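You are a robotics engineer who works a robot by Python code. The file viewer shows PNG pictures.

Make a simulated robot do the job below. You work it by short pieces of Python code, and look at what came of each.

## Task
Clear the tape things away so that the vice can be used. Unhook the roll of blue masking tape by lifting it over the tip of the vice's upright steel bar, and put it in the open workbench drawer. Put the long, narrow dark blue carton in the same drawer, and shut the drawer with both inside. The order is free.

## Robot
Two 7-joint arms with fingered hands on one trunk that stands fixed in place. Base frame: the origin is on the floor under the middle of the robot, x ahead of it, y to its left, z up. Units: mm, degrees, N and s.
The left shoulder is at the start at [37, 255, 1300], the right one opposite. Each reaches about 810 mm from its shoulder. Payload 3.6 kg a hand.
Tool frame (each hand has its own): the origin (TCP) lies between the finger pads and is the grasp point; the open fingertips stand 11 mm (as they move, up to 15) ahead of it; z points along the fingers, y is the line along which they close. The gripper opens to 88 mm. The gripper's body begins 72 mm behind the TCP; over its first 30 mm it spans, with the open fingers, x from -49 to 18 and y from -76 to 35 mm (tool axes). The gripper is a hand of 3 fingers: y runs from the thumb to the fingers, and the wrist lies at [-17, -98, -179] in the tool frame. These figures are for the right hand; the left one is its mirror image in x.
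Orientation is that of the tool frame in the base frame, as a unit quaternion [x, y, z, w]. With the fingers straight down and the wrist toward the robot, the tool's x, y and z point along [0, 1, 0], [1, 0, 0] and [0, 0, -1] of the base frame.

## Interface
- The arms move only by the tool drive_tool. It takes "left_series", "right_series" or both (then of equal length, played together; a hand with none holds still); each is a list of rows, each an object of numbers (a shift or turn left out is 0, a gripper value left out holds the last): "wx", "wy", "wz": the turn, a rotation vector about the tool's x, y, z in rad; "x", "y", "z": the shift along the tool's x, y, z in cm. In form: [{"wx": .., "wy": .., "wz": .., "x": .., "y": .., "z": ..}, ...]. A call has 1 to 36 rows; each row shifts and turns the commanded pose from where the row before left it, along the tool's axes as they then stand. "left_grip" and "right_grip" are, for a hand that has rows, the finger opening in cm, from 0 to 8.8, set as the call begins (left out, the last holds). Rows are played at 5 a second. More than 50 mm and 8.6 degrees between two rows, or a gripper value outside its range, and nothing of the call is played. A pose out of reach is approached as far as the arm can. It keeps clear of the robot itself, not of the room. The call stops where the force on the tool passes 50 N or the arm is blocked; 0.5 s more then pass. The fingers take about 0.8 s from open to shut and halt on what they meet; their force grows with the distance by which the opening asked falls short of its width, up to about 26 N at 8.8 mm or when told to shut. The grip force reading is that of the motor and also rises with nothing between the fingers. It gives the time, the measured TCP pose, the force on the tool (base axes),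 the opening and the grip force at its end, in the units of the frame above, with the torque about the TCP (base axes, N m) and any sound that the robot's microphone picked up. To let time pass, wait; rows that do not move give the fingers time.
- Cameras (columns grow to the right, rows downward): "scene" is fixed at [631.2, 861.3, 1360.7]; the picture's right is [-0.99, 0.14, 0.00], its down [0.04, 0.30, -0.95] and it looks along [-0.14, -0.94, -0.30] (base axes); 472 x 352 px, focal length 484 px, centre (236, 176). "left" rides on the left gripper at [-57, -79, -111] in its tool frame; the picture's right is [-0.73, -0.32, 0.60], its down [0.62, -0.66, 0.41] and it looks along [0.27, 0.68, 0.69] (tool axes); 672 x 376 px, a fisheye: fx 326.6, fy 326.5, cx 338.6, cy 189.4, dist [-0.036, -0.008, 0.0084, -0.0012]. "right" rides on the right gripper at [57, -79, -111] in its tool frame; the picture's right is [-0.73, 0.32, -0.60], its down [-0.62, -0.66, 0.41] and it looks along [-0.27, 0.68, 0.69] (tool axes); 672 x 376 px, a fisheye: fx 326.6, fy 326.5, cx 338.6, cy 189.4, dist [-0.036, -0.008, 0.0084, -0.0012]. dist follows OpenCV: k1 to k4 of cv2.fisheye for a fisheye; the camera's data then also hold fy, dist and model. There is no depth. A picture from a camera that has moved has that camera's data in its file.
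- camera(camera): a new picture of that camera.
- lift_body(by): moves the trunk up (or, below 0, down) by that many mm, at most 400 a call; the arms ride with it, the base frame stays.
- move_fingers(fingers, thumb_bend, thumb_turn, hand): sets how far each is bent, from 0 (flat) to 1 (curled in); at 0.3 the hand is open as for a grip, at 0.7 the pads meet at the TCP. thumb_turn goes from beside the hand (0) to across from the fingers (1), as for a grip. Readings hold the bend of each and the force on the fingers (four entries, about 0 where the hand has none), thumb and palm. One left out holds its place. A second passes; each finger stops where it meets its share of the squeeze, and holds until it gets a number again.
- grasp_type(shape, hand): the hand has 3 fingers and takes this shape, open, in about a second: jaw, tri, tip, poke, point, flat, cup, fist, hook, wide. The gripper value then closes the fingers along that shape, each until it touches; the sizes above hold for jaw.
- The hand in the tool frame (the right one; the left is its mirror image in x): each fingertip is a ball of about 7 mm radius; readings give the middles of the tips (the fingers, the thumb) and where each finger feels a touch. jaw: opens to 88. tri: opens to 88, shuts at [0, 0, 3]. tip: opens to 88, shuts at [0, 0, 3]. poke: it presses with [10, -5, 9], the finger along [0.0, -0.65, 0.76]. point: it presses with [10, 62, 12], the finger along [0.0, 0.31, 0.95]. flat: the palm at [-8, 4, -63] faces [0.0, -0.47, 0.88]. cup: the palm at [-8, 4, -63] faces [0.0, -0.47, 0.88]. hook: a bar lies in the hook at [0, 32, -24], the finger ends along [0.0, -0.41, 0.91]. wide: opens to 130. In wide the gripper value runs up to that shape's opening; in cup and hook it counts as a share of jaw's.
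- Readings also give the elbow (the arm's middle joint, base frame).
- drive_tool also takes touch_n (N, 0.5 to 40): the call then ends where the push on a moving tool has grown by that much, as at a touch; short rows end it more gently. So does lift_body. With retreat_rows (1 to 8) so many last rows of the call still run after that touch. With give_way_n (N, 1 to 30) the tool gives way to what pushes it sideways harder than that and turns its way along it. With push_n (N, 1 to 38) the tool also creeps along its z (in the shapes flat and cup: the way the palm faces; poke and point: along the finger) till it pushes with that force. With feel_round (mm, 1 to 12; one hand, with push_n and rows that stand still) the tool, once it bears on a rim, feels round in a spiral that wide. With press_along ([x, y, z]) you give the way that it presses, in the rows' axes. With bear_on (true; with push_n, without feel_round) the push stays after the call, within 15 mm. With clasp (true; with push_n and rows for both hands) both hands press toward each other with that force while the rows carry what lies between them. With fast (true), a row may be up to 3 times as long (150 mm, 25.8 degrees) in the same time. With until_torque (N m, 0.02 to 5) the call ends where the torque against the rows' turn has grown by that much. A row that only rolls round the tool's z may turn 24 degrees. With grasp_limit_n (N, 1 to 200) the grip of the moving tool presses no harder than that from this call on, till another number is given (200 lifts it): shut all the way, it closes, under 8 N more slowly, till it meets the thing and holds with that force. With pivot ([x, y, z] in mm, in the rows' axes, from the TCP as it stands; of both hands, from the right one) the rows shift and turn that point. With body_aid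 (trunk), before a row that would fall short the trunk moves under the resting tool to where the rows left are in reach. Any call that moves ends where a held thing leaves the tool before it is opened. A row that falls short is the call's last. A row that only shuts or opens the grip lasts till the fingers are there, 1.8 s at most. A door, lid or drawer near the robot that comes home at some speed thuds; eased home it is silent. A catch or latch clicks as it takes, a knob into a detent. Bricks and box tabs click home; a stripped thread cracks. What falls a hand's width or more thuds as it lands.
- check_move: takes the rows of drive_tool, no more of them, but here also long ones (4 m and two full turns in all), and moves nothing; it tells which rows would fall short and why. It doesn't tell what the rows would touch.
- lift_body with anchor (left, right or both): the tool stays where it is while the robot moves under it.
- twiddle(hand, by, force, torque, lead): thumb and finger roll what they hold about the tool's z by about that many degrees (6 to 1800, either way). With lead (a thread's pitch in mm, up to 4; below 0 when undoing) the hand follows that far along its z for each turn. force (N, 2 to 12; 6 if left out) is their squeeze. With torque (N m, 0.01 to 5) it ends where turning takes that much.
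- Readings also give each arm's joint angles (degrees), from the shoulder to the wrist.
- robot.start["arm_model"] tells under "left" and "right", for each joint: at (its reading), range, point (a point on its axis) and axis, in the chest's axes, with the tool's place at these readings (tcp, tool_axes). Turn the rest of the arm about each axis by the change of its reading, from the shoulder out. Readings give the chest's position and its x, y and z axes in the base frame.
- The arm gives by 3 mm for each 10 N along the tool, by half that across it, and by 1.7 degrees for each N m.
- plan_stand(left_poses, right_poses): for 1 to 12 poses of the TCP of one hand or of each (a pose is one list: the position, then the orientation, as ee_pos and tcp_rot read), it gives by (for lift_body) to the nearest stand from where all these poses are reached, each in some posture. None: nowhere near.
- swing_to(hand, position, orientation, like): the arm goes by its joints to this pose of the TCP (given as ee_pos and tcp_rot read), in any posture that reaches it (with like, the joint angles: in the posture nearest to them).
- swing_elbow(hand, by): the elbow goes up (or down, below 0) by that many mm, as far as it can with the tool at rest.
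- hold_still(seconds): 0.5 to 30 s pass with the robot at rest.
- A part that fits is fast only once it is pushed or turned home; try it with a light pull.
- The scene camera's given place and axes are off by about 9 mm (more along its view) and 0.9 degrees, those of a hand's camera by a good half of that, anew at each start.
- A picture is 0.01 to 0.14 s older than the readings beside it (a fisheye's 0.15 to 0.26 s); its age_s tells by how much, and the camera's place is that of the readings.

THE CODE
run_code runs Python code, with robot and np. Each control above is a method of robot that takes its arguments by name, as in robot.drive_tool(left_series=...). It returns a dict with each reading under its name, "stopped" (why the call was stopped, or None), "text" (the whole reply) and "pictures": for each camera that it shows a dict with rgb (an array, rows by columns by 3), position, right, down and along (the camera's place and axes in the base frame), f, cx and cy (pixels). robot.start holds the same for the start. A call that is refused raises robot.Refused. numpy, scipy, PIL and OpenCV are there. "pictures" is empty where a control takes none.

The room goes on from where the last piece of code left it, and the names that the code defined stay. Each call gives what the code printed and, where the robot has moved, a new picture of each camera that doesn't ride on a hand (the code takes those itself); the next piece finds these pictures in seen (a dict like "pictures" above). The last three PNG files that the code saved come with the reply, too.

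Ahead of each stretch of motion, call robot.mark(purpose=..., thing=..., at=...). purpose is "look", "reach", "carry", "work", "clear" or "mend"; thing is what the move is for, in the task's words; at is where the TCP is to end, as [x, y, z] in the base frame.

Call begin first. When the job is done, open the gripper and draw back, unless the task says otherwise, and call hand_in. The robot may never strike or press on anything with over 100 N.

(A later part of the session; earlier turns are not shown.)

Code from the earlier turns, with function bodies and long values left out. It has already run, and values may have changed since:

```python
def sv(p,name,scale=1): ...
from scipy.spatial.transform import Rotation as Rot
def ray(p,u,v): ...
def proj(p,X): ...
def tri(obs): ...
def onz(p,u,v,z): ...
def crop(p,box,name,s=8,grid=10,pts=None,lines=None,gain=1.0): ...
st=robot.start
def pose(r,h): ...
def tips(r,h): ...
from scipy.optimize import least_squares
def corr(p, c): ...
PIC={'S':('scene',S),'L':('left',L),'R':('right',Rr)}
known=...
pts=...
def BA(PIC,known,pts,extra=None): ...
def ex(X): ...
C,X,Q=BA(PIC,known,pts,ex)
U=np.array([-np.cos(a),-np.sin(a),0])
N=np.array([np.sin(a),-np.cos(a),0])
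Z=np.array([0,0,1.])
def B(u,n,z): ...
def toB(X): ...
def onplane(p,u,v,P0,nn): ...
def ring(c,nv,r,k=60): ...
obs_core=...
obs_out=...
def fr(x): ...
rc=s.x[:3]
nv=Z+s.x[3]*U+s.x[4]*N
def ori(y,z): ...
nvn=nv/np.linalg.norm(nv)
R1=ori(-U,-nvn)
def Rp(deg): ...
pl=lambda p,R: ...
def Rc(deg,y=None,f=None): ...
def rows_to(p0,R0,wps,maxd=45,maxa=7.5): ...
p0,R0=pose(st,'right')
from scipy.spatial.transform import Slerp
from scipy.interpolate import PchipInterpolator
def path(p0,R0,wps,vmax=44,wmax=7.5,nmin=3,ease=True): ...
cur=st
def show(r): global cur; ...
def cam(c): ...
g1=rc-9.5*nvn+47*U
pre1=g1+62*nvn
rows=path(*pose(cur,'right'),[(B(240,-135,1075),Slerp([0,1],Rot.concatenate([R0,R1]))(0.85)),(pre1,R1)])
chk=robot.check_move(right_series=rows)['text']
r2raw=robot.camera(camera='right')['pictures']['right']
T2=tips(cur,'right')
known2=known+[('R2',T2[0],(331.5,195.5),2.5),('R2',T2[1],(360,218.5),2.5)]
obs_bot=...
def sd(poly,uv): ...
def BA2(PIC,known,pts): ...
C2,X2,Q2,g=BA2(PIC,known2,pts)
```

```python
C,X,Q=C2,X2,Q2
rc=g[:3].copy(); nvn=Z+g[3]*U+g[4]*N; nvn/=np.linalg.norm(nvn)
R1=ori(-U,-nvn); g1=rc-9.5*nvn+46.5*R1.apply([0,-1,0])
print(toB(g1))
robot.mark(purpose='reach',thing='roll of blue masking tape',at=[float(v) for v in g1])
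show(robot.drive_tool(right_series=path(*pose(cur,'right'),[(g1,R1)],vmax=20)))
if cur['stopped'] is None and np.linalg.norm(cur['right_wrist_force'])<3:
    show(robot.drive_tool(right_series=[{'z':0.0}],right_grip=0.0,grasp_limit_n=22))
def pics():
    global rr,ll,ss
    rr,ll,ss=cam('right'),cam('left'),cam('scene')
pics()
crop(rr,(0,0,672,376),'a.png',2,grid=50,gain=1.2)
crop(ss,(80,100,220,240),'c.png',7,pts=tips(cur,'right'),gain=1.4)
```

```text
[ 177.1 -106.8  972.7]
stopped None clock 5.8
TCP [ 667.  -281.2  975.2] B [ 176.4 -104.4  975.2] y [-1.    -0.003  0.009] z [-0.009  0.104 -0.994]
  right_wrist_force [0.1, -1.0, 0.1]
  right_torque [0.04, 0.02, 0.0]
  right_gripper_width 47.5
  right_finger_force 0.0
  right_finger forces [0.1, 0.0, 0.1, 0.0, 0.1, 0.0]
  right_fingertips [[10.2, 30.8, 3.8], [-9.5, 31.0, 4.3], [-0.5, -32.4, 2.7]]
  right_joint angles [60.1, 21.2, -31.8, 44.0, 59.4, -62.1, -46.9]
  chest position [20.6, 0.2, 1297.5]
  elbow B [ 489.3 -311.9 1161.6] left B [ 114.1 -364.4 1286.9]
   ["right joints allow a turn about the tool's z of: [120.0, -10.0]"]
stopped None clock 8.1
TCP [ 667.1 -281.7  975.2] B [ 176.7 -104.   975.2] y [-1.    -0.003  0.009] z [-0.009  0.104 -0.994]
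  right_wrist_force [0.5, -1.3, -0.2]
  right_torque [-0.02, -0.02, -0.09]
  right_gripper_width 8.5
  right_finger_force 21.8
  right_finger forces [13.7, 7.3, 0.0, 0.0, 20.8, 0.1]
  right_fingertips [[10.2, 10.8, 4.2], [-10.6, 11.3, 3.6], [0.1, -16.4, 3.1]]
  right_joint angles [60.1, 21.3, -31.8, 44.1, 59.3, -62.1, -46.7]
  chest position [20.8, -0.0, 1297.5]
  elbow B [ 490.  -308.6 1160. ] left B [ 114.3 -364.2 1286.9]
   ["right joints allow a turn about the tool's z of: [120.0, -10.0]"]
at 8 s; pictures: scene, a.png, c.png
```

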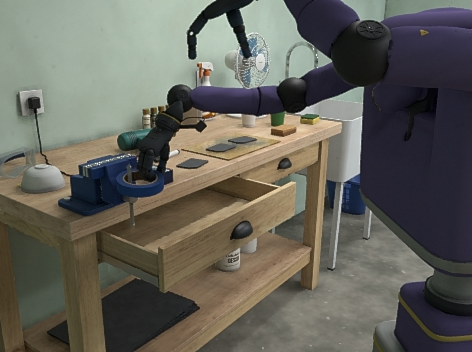

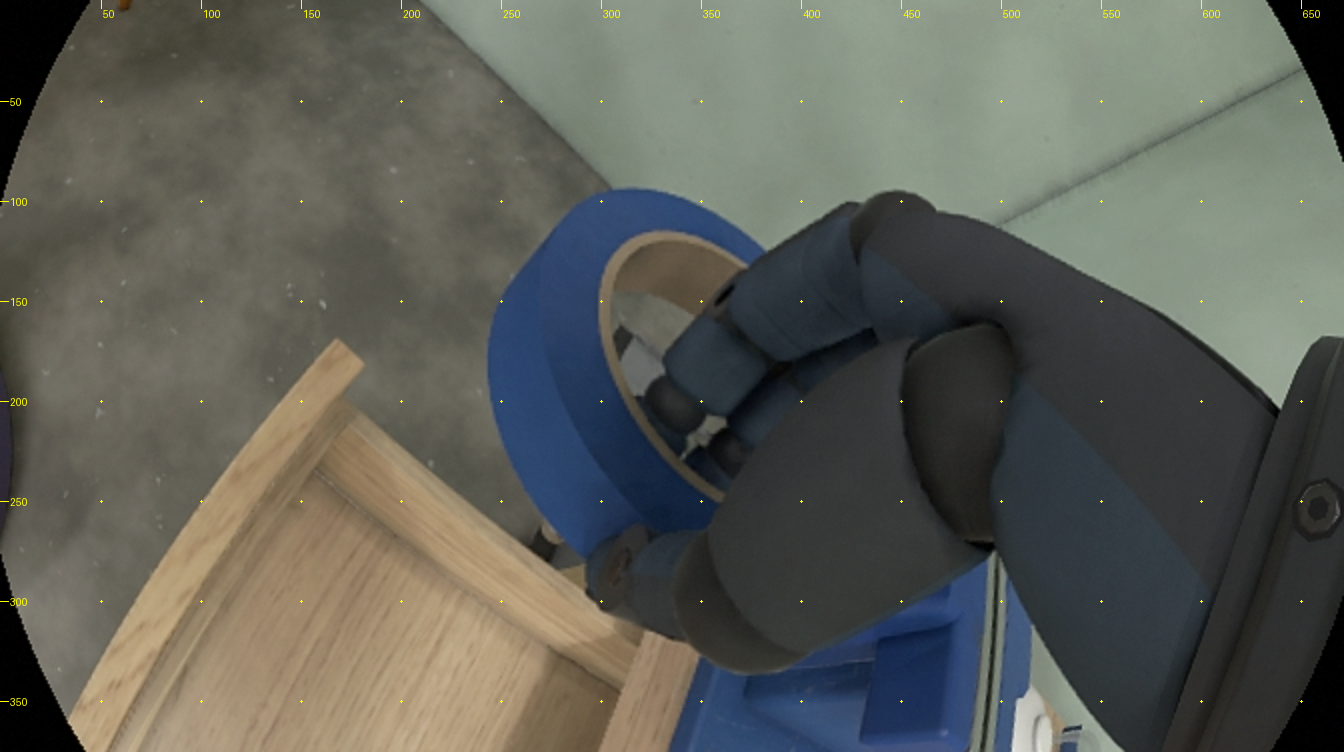

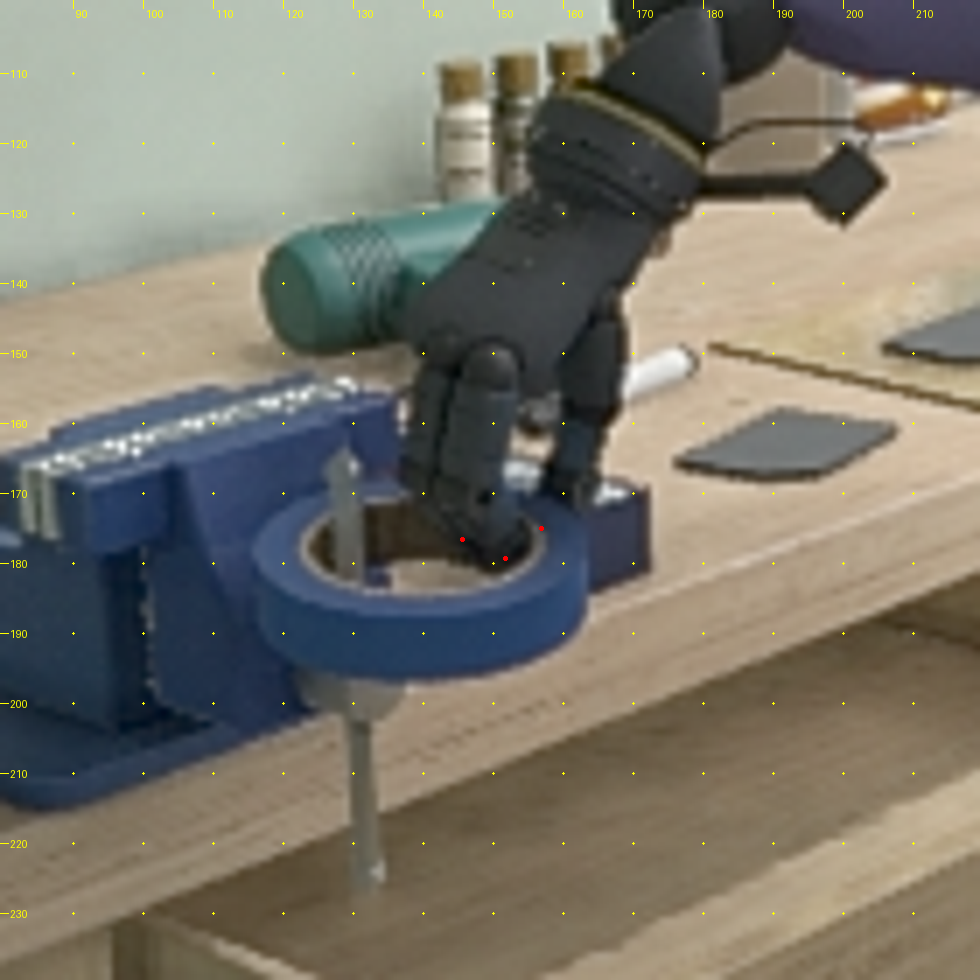

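```python
p,R=pose(cur,'right')
Rlev=ori(-U,-Z)
up=p+74*Z+7*N
wps=[(p+12*Z+2*N,Slerp([0,1],Rot.concatenate([R,Rlev]))(0.3)),(p+35*Z+6*N,Rlev),(up,Rlev)]
rows=path(p,R,wps,vmax=12)
chk=robot.check_move(right_series=rows)['text']; print(len(rows),chk)
if chk.startswith('every'):
    robot.mark(purpose='carry',thing='roll of blue masking tape',at=[float(v) for v in B(335,-84,742)])
    show(robot.drive_tool(right_series=rows))
pics()
crop(rr,(0,0,672,376),'a.png',2,grid=50,gain=1.2)
crop(ss,(80,70,220,210),'c.png',7,pts=tips(cur,'right'),gain=1.4)
```

```text
9 every row is in reach
right fingertips at the last pose, as now bent (base frame): [[671.0, -270.0, 1045.0], [685.0, -284.0, 1045.0], [659.0, -296.0, 1046.0]]
stopped None clock 11.1
TCP [ 670.6 -284.7 1048.5] B [ 176.3  -99.4 1048.5] y [-1.     0.001  0.001] z [-0.001  0.002 -1.   ]
  right_wrist_force [0.0, -0.1, -1.4]
  right_torque [-0.02, 0.02, -0.04]
  right_gripper_width 8.1
  right_finger_force 21.6
  right_finger forces [12.4, 10.0, 0.1, 0.0, 21.5, 0.0]
  right_fingertips [[10.2, 10.8, 4.2], [-10.6, 11.3, 3.6], [0.4, -15.8, 1.3]]
  right_joint angles [69.2, 20.9, -30.1, 39.2, 61.8, -72.6, -45.2]
  chest position [20.9, 0.1, 1297.5]
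  elbow B [ 472.2 -297.3 1206.3] left B [ 114.1 -364.4 1286.8]
   ["right joints allow a turn about the tool's z of: [120.0, -10.0]"]
at 11 s; pictures: scene, a.png, c.png
```

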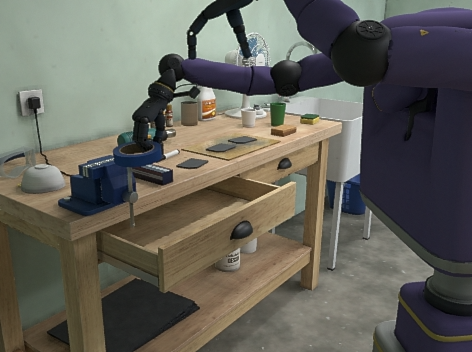

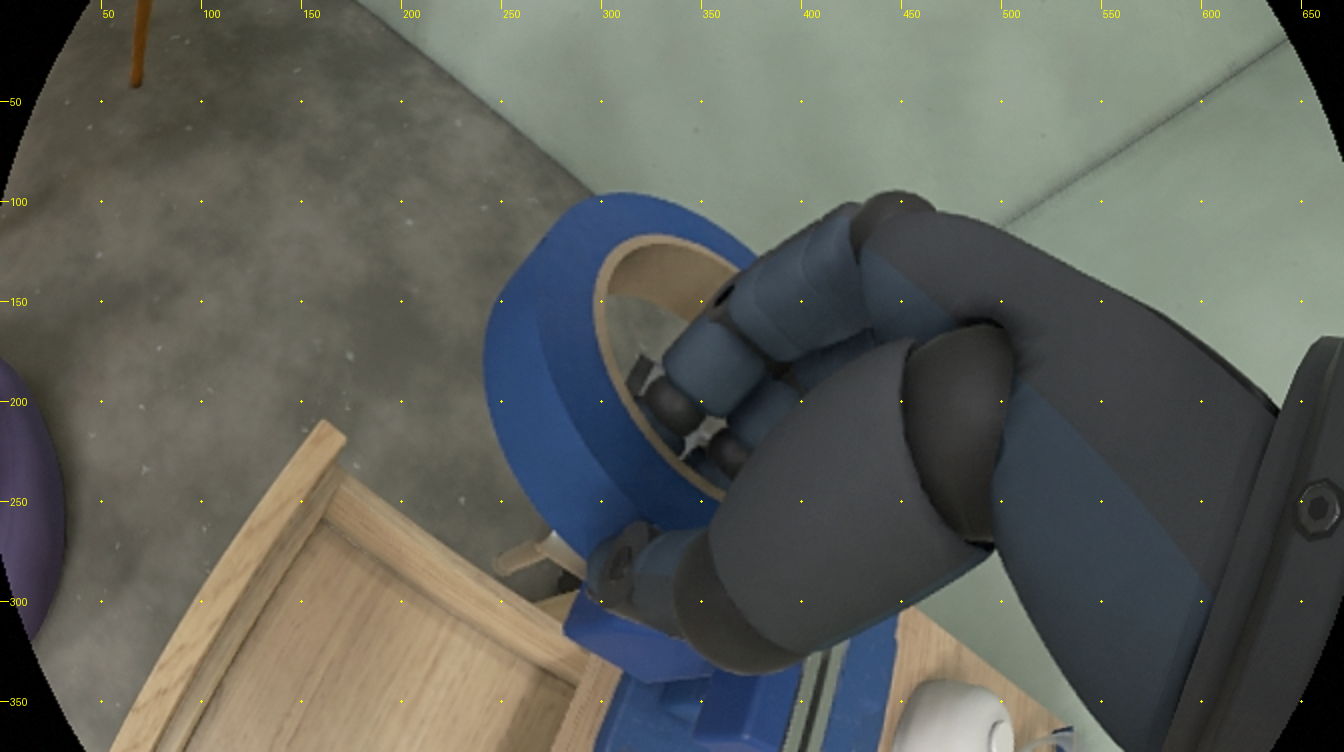

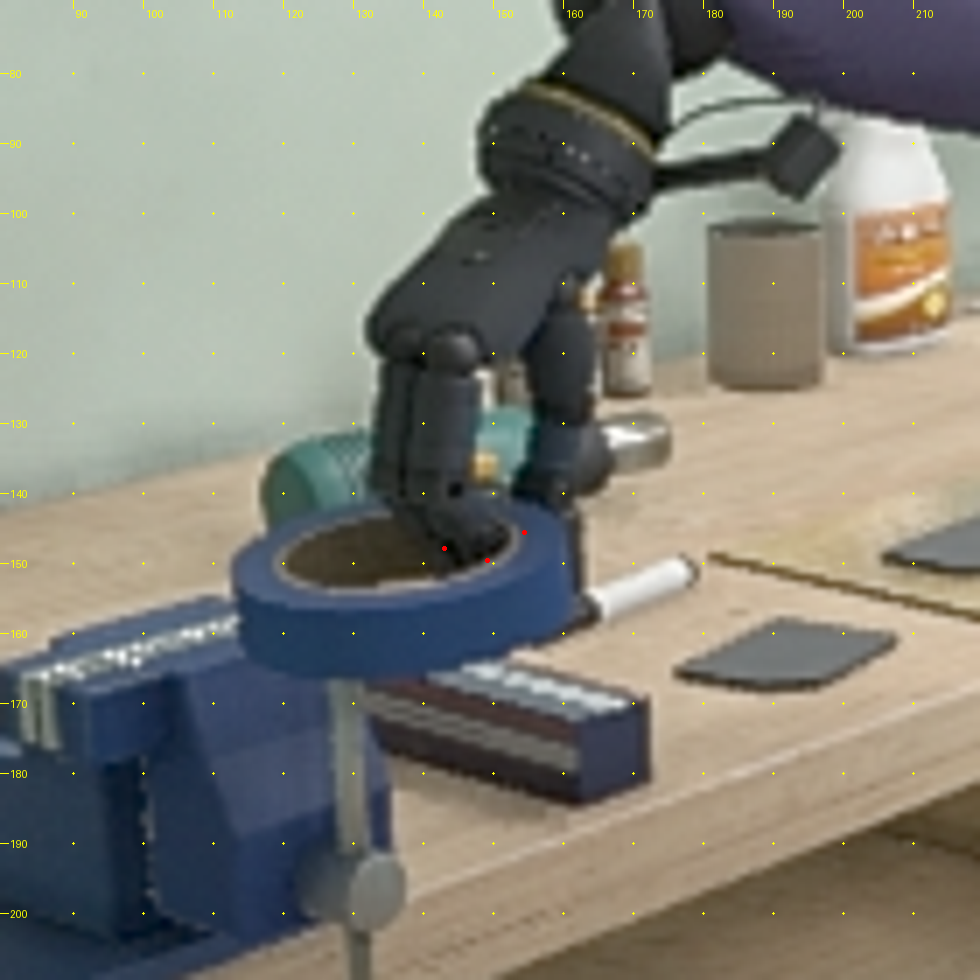

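```python
def fitring(obs,x0):
    def f(g):
        nv=Z+g[3]*U+g[4]*N; nv/=np.linalg.norm(nv); r=[]
        for p,rad,h,uvs in obs:
            pr=proj(p,ring(g[:3]-h*nv,nv,rad,400)); r+= [sd(pr,uv) for uv in uvs]
        return np.array(r)
    s=least_squares(f,x0,x_scale=[1,1,1,.02,.02]); print(toB(s.x[:3]),s.x[3:].round(3),np.round(s.fun,1)); return s.x
obs=[(rr,41.4,0,[(296,153),(327,116.5),(303,130),(302,190),(325,225),(355,248),(360,128)]),
     (rr,56.3,0,[(312,96),(350,107),(375,127),(268,160),(285,220),(310,252)]),
     (rr,56.3,24.5,[(241.3,178),(250,225),(275,262)]),
     (ss,41.4,0,[(118.5,150),(153.8,146),(134,154)]),(ss,56.3,0,[(112.7,151),(160.3,146)]),(ss,56.3,24.5,[(133,166.5)])]
gr=fitring(obs,np.r_[B(130,-100,1053),-.05,0])
nv2=Z+gr[3]*U+gr[4]*N; nv2/=np.linalg.norm(nv2)
bot=ring(gr[:3]-24.5*nv2,nv2,56.3); print('bottom z',bot[:,2].min(),bot[:,2].max())
p,R=pose(cur,'right'); ring_c_t=R.inv().apply(gr[:3]-p); ring_n_t=R.inv().apply(nv2); print(ring_c_t,ring_n_t)
```

```text
[ 132.2  -99.3 1051.2] [-0.091  0.009] [-0.6  0.7 -1.   1.  -0.4 -2.8  0.2  0.   0.  -1.8 -1.4  2.4  1.5 -0.2
  0.3 -1.6 -0.7  0.8 -0.9 -1.5  0.7 -1. ]
bottom z 1021.6288760341824 1031.88729762942
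[-0.04747517 44.06617867 -2.62466388] [-0.01092856  0.09147238 -0.99574764]
at 11 s; pictures: none, as the robot has not moved
```

```python
p,R=pose(cur,'right')
nb=R.apply(ring_n_t); ax=np.cross(nb,Z); Rflat=Rot.from_rotvec(ax/np.linalg.norm(ax)*np.arcsin(np.linalg.norm(ax)))*R
rows=path(p,R,[(B(235,-97,1051),Rflat),(B(310,-88,1045),Rflat),(B(335,-86,1030),Rflat)],vmax=32)
chk=robot.check_move(right_series=rows)['text']; print(len(rows),chk)
if chk.startswith('every'):
    show(robot.drive_tool(right_series=rows))
    if cur['stopped'] is None and np.linalg.norm(toB(cur['right_ee_pos'])-[335,-86,1030])<8:
        show(robot.lift_body(by=-220))
pics()
crop(rr,(0,0,672,376),'a.png',2,grid=50,gain=1.2)
crop(ll,(336,0,672,376),'b.png',3,grid=50,gain=1.2)
crop(ss,(60,80,340,300),'c.png',5,pts=tips(cur,'right'),gain=1.4,grid=20)
```

```text
8 every row is in reach
right fingertips at the last pose, as now bent (base frame): [[567.0, -390.0, 1027.0], [581.0, -405.0, 1027.0], [554.0, -416.0, 1027.0]]
stopped None clock 13.7
TCP [ 565.1 -404.6 1028.5] B [ 335.6  -87.8 1028.5] y [-0.996  0.004  0.093] z [-0.093  0.005 -0.996]
  right_wrist_force [0.1, -0.1, -1.2]
  right_torque [-0.03, 0.03, 0.03]
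  right_gripper_width 8.1
  right_finger_force 22.0
  right_finger forces [12.1, 10.1, 0.0, 0.0, 21.6, 0.1]
  right_fingertips [[10.2, 10.8, 4.2], [-10.6, 11.3, 3.6], [0.4, -15.8, 1.3]]
  right_joint angles [43.2, 43.4, -15.9, 71.1, 75.0, -75.8, -46.0]
  chest position [21.5, -1.4, 1297.8]
  elbow B [ 632.3 -294.  1140.9] left B [ 114.1 -364.3 1286.8]
   ["right joints allow a turn about the tool's z of: [190.0, -40.0]"]
stopped None clock 17.6
TCP [ 566.  -404.9  809.9] B [335.2 -87.  809.9] y [-0.996  0.001  0.094] z [-0.094  0.006 -0.996]
  right_wrist_force [-1.0, 0.1, -0.8]
  right_torque [-0.02, 0.05, 0.01]
  right_gripper_width 8.4
  right_finger_force 22.1
  right_finger forces [12.9, 9.2, 0.0, 0.0, 21.0, 0.0]
  right_fingertips [[10.2, 10.8, 4.2], [-10.6, 11.3, 3.6], [0.8, -15.9, 2.1]]
  right_joint angles [37.4, 49.6, -7.6, 88.2, 77.7, -75.5, -39.8]
  chest position [81.0, -2.7, 1081.8]
  elbow B [ 648.7 -273.4  905.1] left B [ 114.1 -364.6 1066. ]
   []
at 18 s; pictures: scene, a.png, b.png, c.png
```

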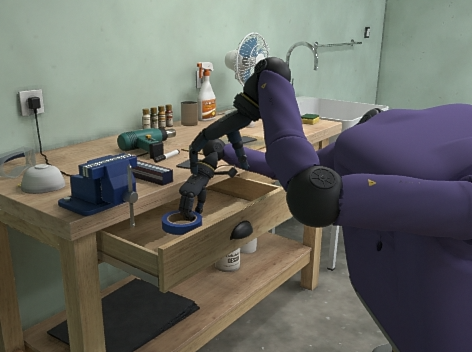

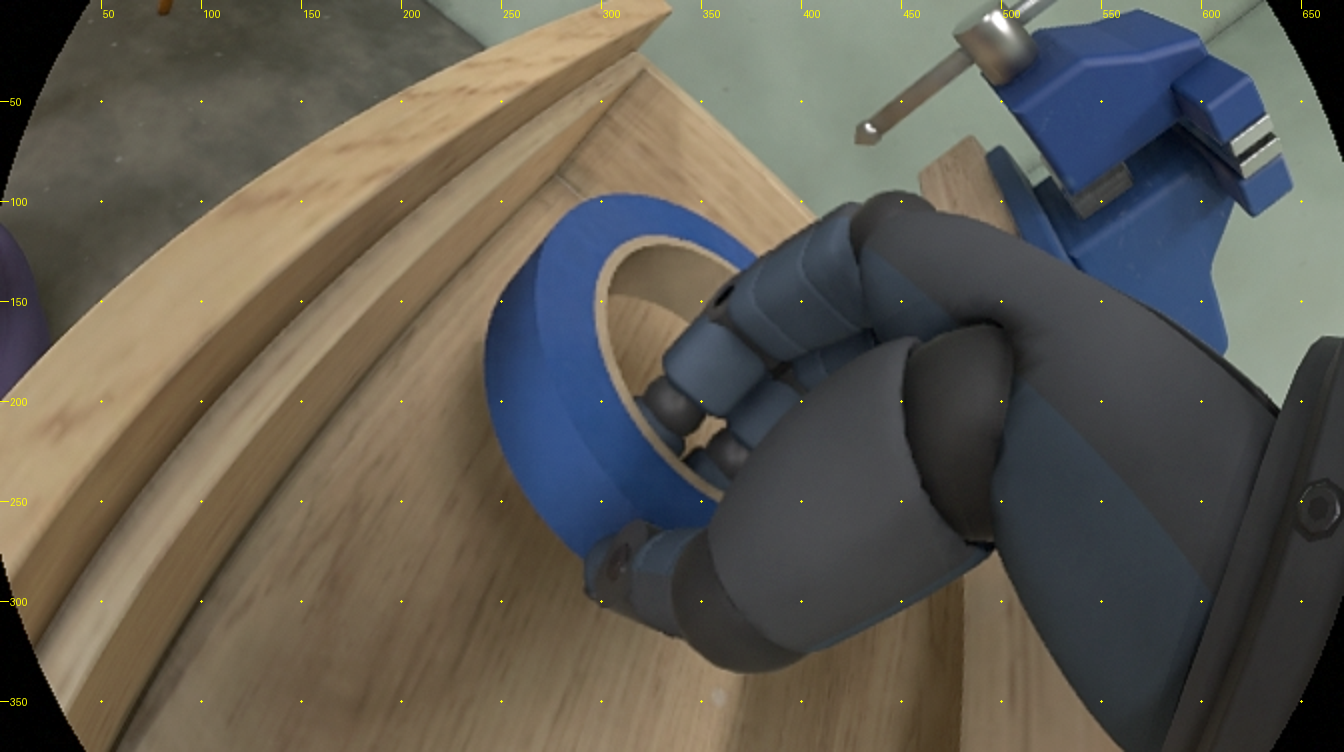

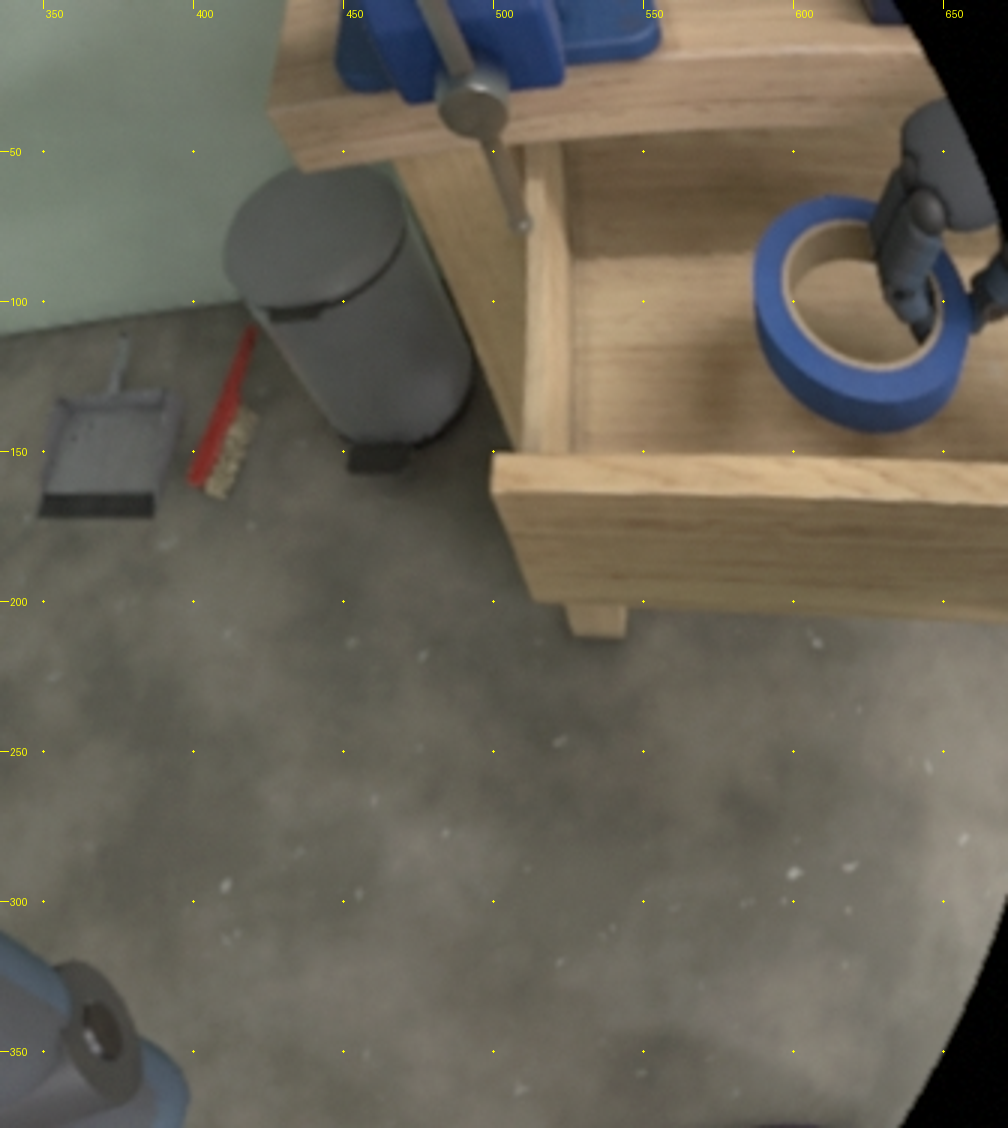

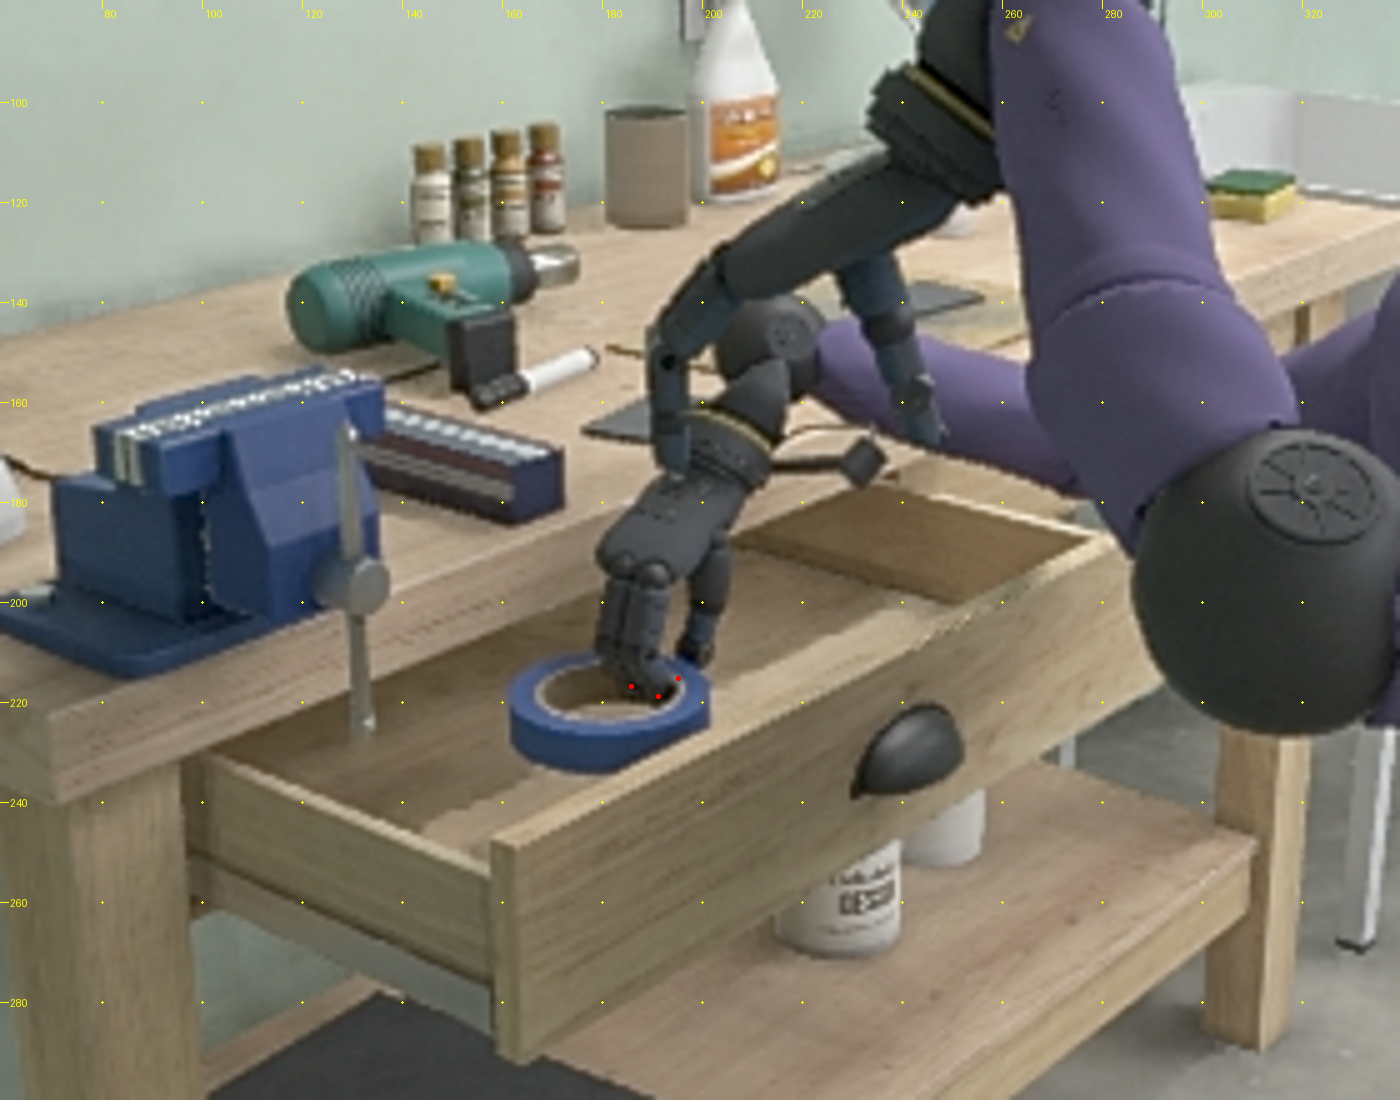

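```python
p,R=pose(cur,'right')
rows=path(p,R,[(B(335,-84,764),R)],vmax=20)
print(robot.check_move(right_series=path(p,R,[(B(335,-84,730),R)]))['text'])
show(robot.drive_tool(right_series=rows))
if cur['stopped'] is None and cur['right_elbow'][2]>850:
    p,R=pose(cur,'right')
    show(robot.drive_tool(right_series=path(p,R,[(p-32*Z,R)],vmax=3,ease=False),touch_n=3))
pics()
crop(rr,(0,0,672,376),'a.png',2,grid=50,gain=1.2)
crop(ll,(472,0,672,200),'b.png',5,grid=50,gain=1.2)
crop(ss,(120,130,320,270),'c.png',6,pts=tips(cur,'right'),gain=1.4,grid=20)
```

```text
every row is in reach
right fingertips at the last pose, as now bent (base frame): [[569.0, -393.0, 727.0], [583.0, -407.0, 727.0], [556.0, -418.0, 727.0]]
stopped None clock 19.0
TCP [ 567.7 -407.5  763.4] B [335.8 -83.9 763.4] y [-0.996  0.001  0.094] z [-0.094  0.006 -0.996]
  right_wrist_force [1.5, 0.7, -1.2]
  right_torque [-0.04, 0.04, 0.02]
  right_gripper_width 8.4
  right_finger_force 22.1
  right_finger forces [12.9, 9.1, 0.0, 0.0, 21.0, 0.0]
  right_fingertips [[10.2, 10.8, 4.2], [-10.6, 11.3, 3.6], [0.8, -15.9, 2.1]]
  right_joint angles [34.6, 47.1, -8.3, 83.7, 76.7, -71.2, -45.1]
  chest position [81.0, -2.7, 1081.8]
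  elbow B [ 644.7 -283.9  892.6] left B [ 114.1 -364.6 1065.8]
   ["right joints allow a turn about the tool's z of: [250.0, -130.0]"]
stopped stopped in row 11 (right hand): the force on the tool changed by as much as was asked; the commanded pose now lies on the row's line, as far along as the tool got clock 21.9
TCP [ 568.1 -408.   736. ] B [335.8 -83.3 736. ] y [-0.996  0.004  0.092] z [-0.092  0.007 -0.996]
  right_wrist_force [0.1, -0.2, -0.3]
  right_torque [0.03, 0.0, -0.01]
  right_gripper_width 8.5
  right_finger_force 21.7
  right_finger forces [13.6, 9.7, 0.0, 0.0, 22.3, 0.1]
  right_fingertips [[10.4, 10.4, 4.0], [-9.5, 10.1, 4.1], [-0.2, -16.9, 1.4]]
  right_joint angles [33.5, 45.4, -8.9, 80.7, 76.3, -68.9, -48.3]
  chest position [80.9, -2.6, 1081.7]
  elbow B [ 641.9 -288.8  886.4] left B [ 114.  -364.5 1065.5]
   ["right joints allow a turn about the tool's z of: [240.0, -90.0]", "stopped in row 11 (right hand): the force on the tool changed by as much as was asked; the commanded pose now lies on the row's line, as far along as the tool got"]
at 22 s; pictures: scene, a.png, b.png, c.png
```

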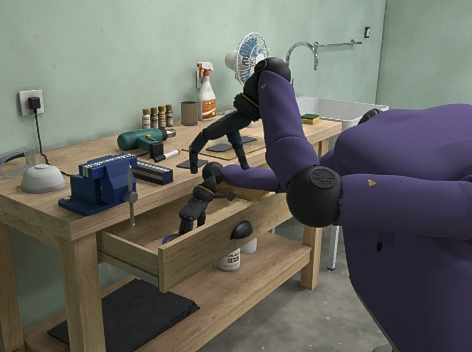

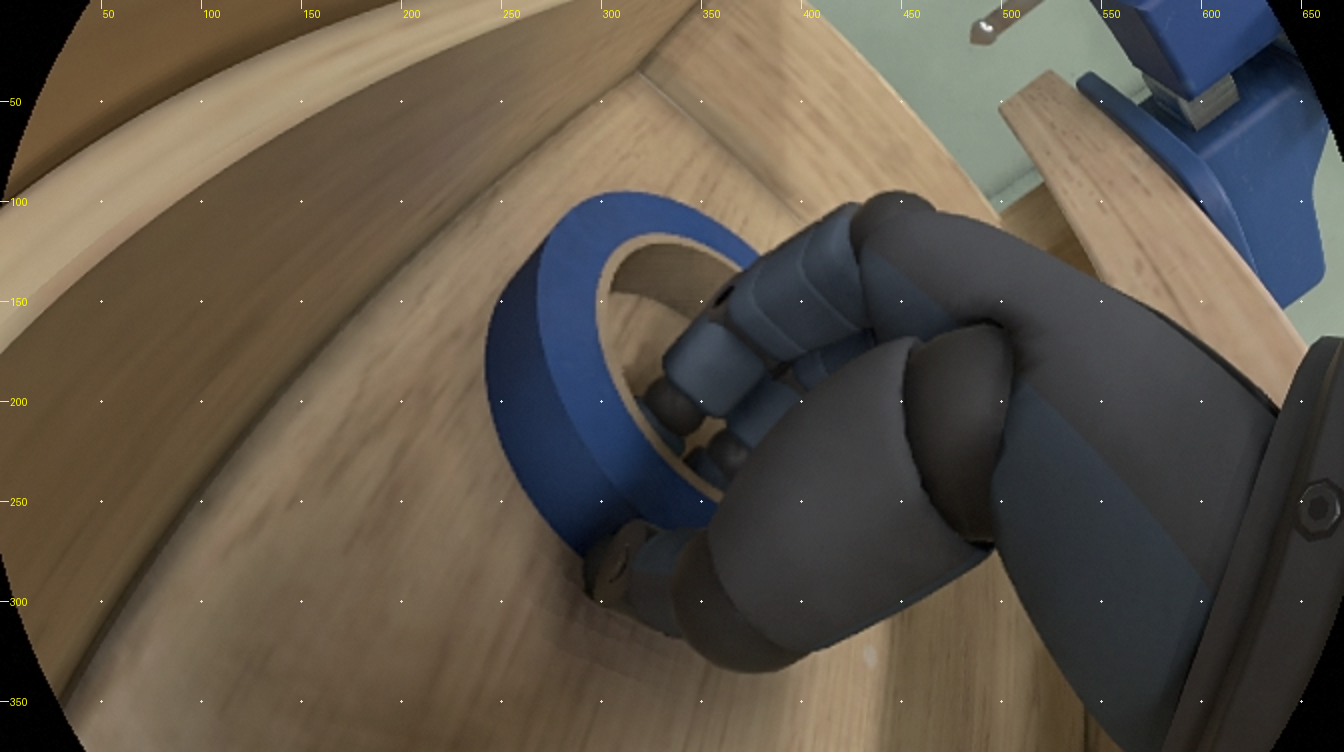

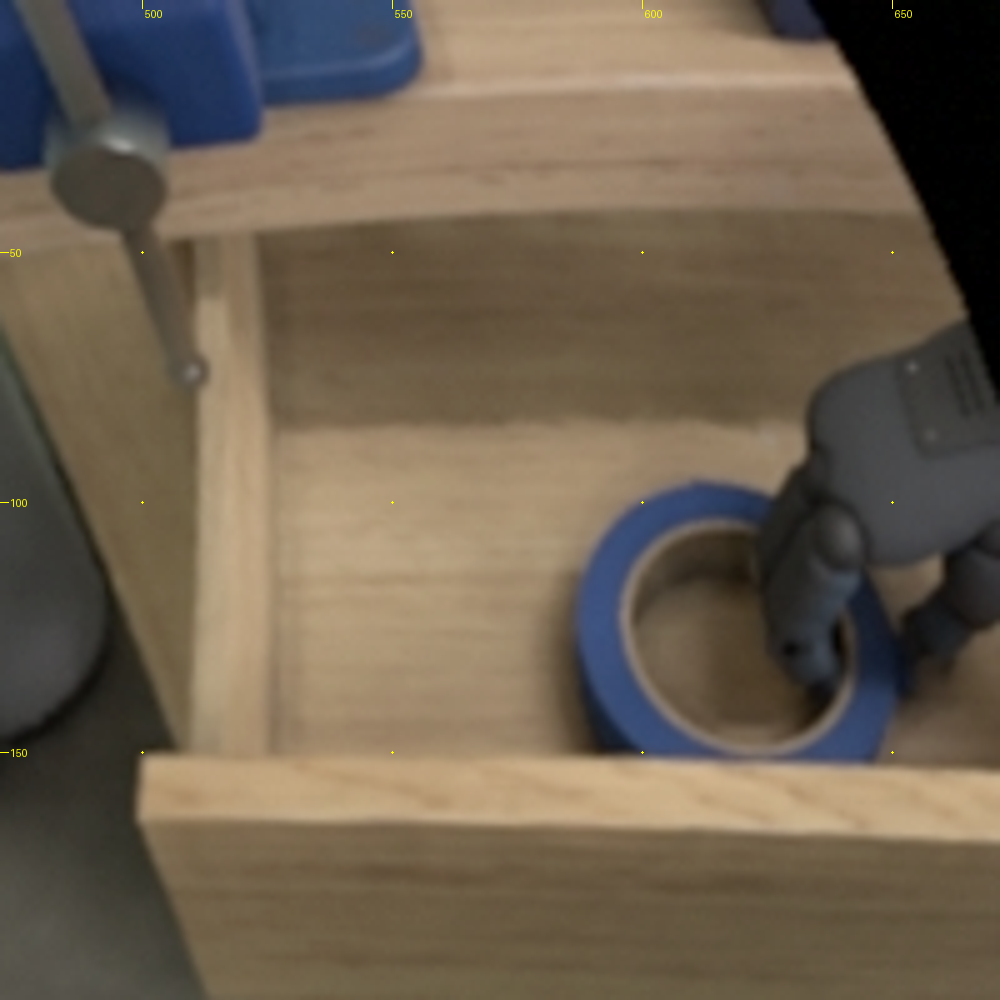

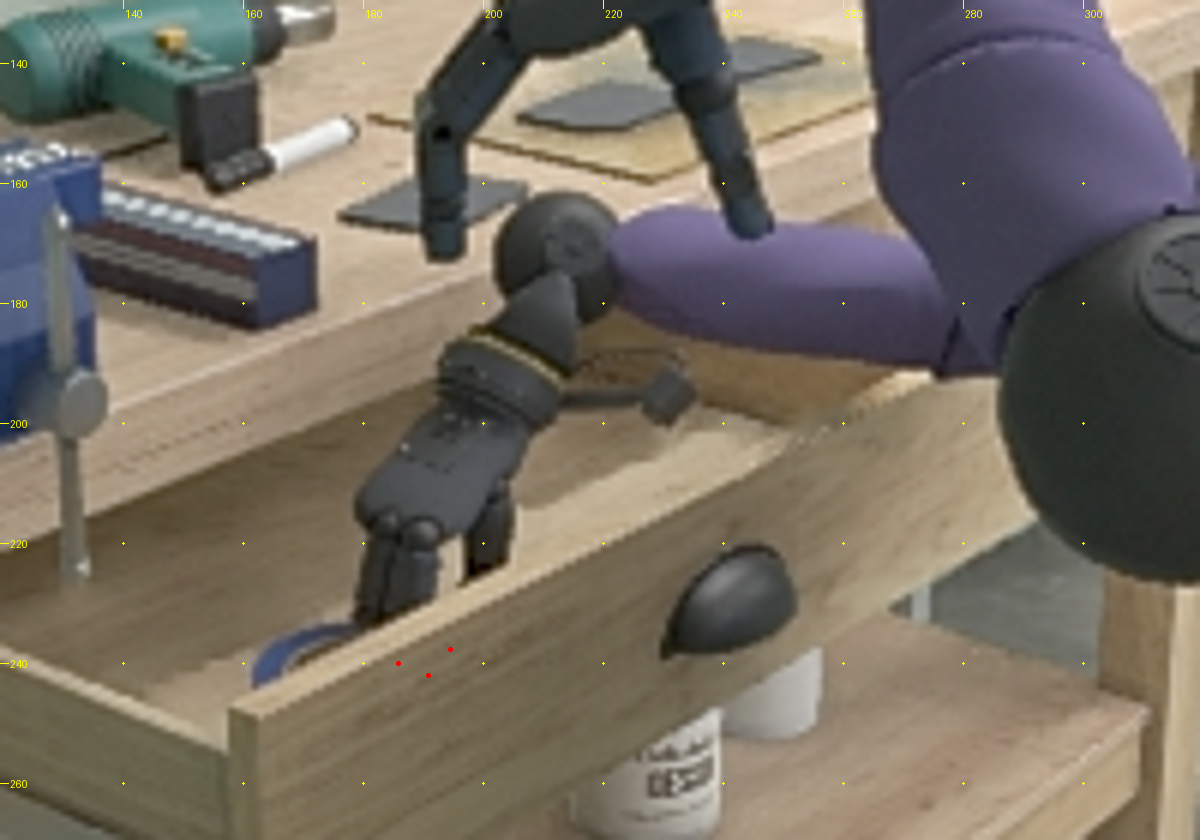

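```python
print('floor corner',[toB(t[0]) for t in [tri([(rr,318.5,35.5),(Q['R2'],149.5,246)])]])
cc=[toB(onz(Q['L'],*uv,917.7)) for uv in [(607,29.8),(624.3,29.8),(645,93),(625.3,93)]]; print(cc)
cm=np.mean(cc,0); print(cm)
g2=B(cm[0],cm[1]-4,901); R2=Rc(25)
pre2=g2-R2.apply([0,0,62])
p,R=pose(cur,'right')
sl=Slerp([0,1],Rot.concatenate([R,R2]))
rel=[dict(z=-0.05),dict(z=-0.15)]
pa=p+R.apply([0,0,-2])
out=path(pa,R,[(B(337,-84,800),R),(B(340,-80,880),sl(.15)),(B(345,-45,945),sl(.55)),(B(348,20,965),sl(.9)),(pre2,R2)],vmax=42)
chk=robot.check_move(right_series=rel+out+path(pre2,R2,[(g2,R2)]))['text']; print(len(out),chk)
if chk.startswith('every'):
    robot.mark(purpose='clear',thing='roll of blue masking tape',at=[float(v) for v in pa])
    show(robot.drive_tool(right_series=[dict(z=0.0)]+rel,right_grip=7.0))
    if cur['stopped'] is None and cur['right_gripper_width']>50:
        robot.mark(purpose='reach',thing='long, narrow dark blue carton',at=[float(v) for v in g2])
        show(robot.drive_tool(right_series=out))
pics()
def box(cc,z0,z1):
    t=[B(c[0],c[1],z1) for c in cc]; b=[B(c[0],c[1],z0) for c in cc]
    def seg(a,b): return np.linspace(a,b,12)
    return [seg(t[i],t[(i+1)%4]) for i in range(4)]+[seg(b[i],b[(i+1)%4]) for i in range(4)]+[seg(t[i],b[i]) for i in range(4)]
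crop(rr,(0,0,672,376),'a.png',2,grid=50,gain=1.2,lines=box(cc,880,917.7))
crop(ll,(472,0,672,200),'b.png',5,grid=50,gain=1.2)
crop(ss,(80,80,280,270),'c.png',6,pts=tips(cur,'right'),gain=1.4,grid=20,lines=box(cc,880,917.7))
```

```text
floor corner [array([ 134.7, -164. ,  722.9])]
[array([326.8, 188. , 917.7]), array([369.7, 188.4, 917.7]), array([370.7,  20.1, 917.7]), array([327.7,  18.4, 917.7])]
[348.725 103.725 917.7  ]
11 every row is in reach
right fingertips at the last pose, as now bent (base frame): [[688.0, -535.0, 894.0], [701.0, -548.0, 903.0], [676.0, -559.0, 900.0]]
stopped None clock 23.9
TCP [ 566.5 -408.2  739.5] B [337.1 -84.2 739.5] y [-0.995  0.003  0.095] z [-0.095  0.006 -0.995]
  right_wrist_force [-0.1, 0.3, 0.4]
  right_torque [-0.02, 0.01, -0.01]
  right_gripper_width 71.8
  right_finger_force 0.1
  right_finger forces [0.0, 0.1, 0.0, 0.0, 0.1, 0.1]
  right_fingertips [[9.8, 42.2, 3.3], [-10.3, 41.7, 4.5], [0.1, -43.5, 3.8]]
  right_joint angles [33.3, 45.6, -8.7, 81.1, 76.4, -69.0, -48.1]
  chest position [80.9, -2.6, 1081.8]
  elbow B [ 642.1 -291.8  885.2] left B [ 114.1 -364.6 1065.7]
   ["right joints allow a turn about the tool's z of: [240.0, -90.0]"]
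stopped None clock 26.6
TCP [ 667.7 -527.7  960.5] B [348.7  71.9 960.5] y [-1.    -0.004  0.   ] z [-0.002  0.417 -0.909]
  right_wrist_force [-0.1, -0.3, -0.2]
  right_torque [-0.03, -0.03, -0.01]
  right_gripper_width 71.8
  right_finger_force 0.1
  right_finger forces [0.0, 0.0, 0.0, 0.0, 0.0, 0.0]
  right_fingertips [[9.8, 42.2, 3.3], [-10.3, 41.7, 4.5], [0.1, -43.5, 3.8]]
  right_joint angles [75.0, 48.5, -19.5, 61.0, 63.5, -79.9, -61.0]
  chest position [81.2, -2.8, 1081.8]
  elbow B [ 577.1 -222.9 1007.3] left B [ 114.1 -364.7 1065.7]
   ["right joints allow a turn about the tool's z of: [180.0, -30.0]"]
at 27 s; pictures: scene, a.png, b.png, c.png
```

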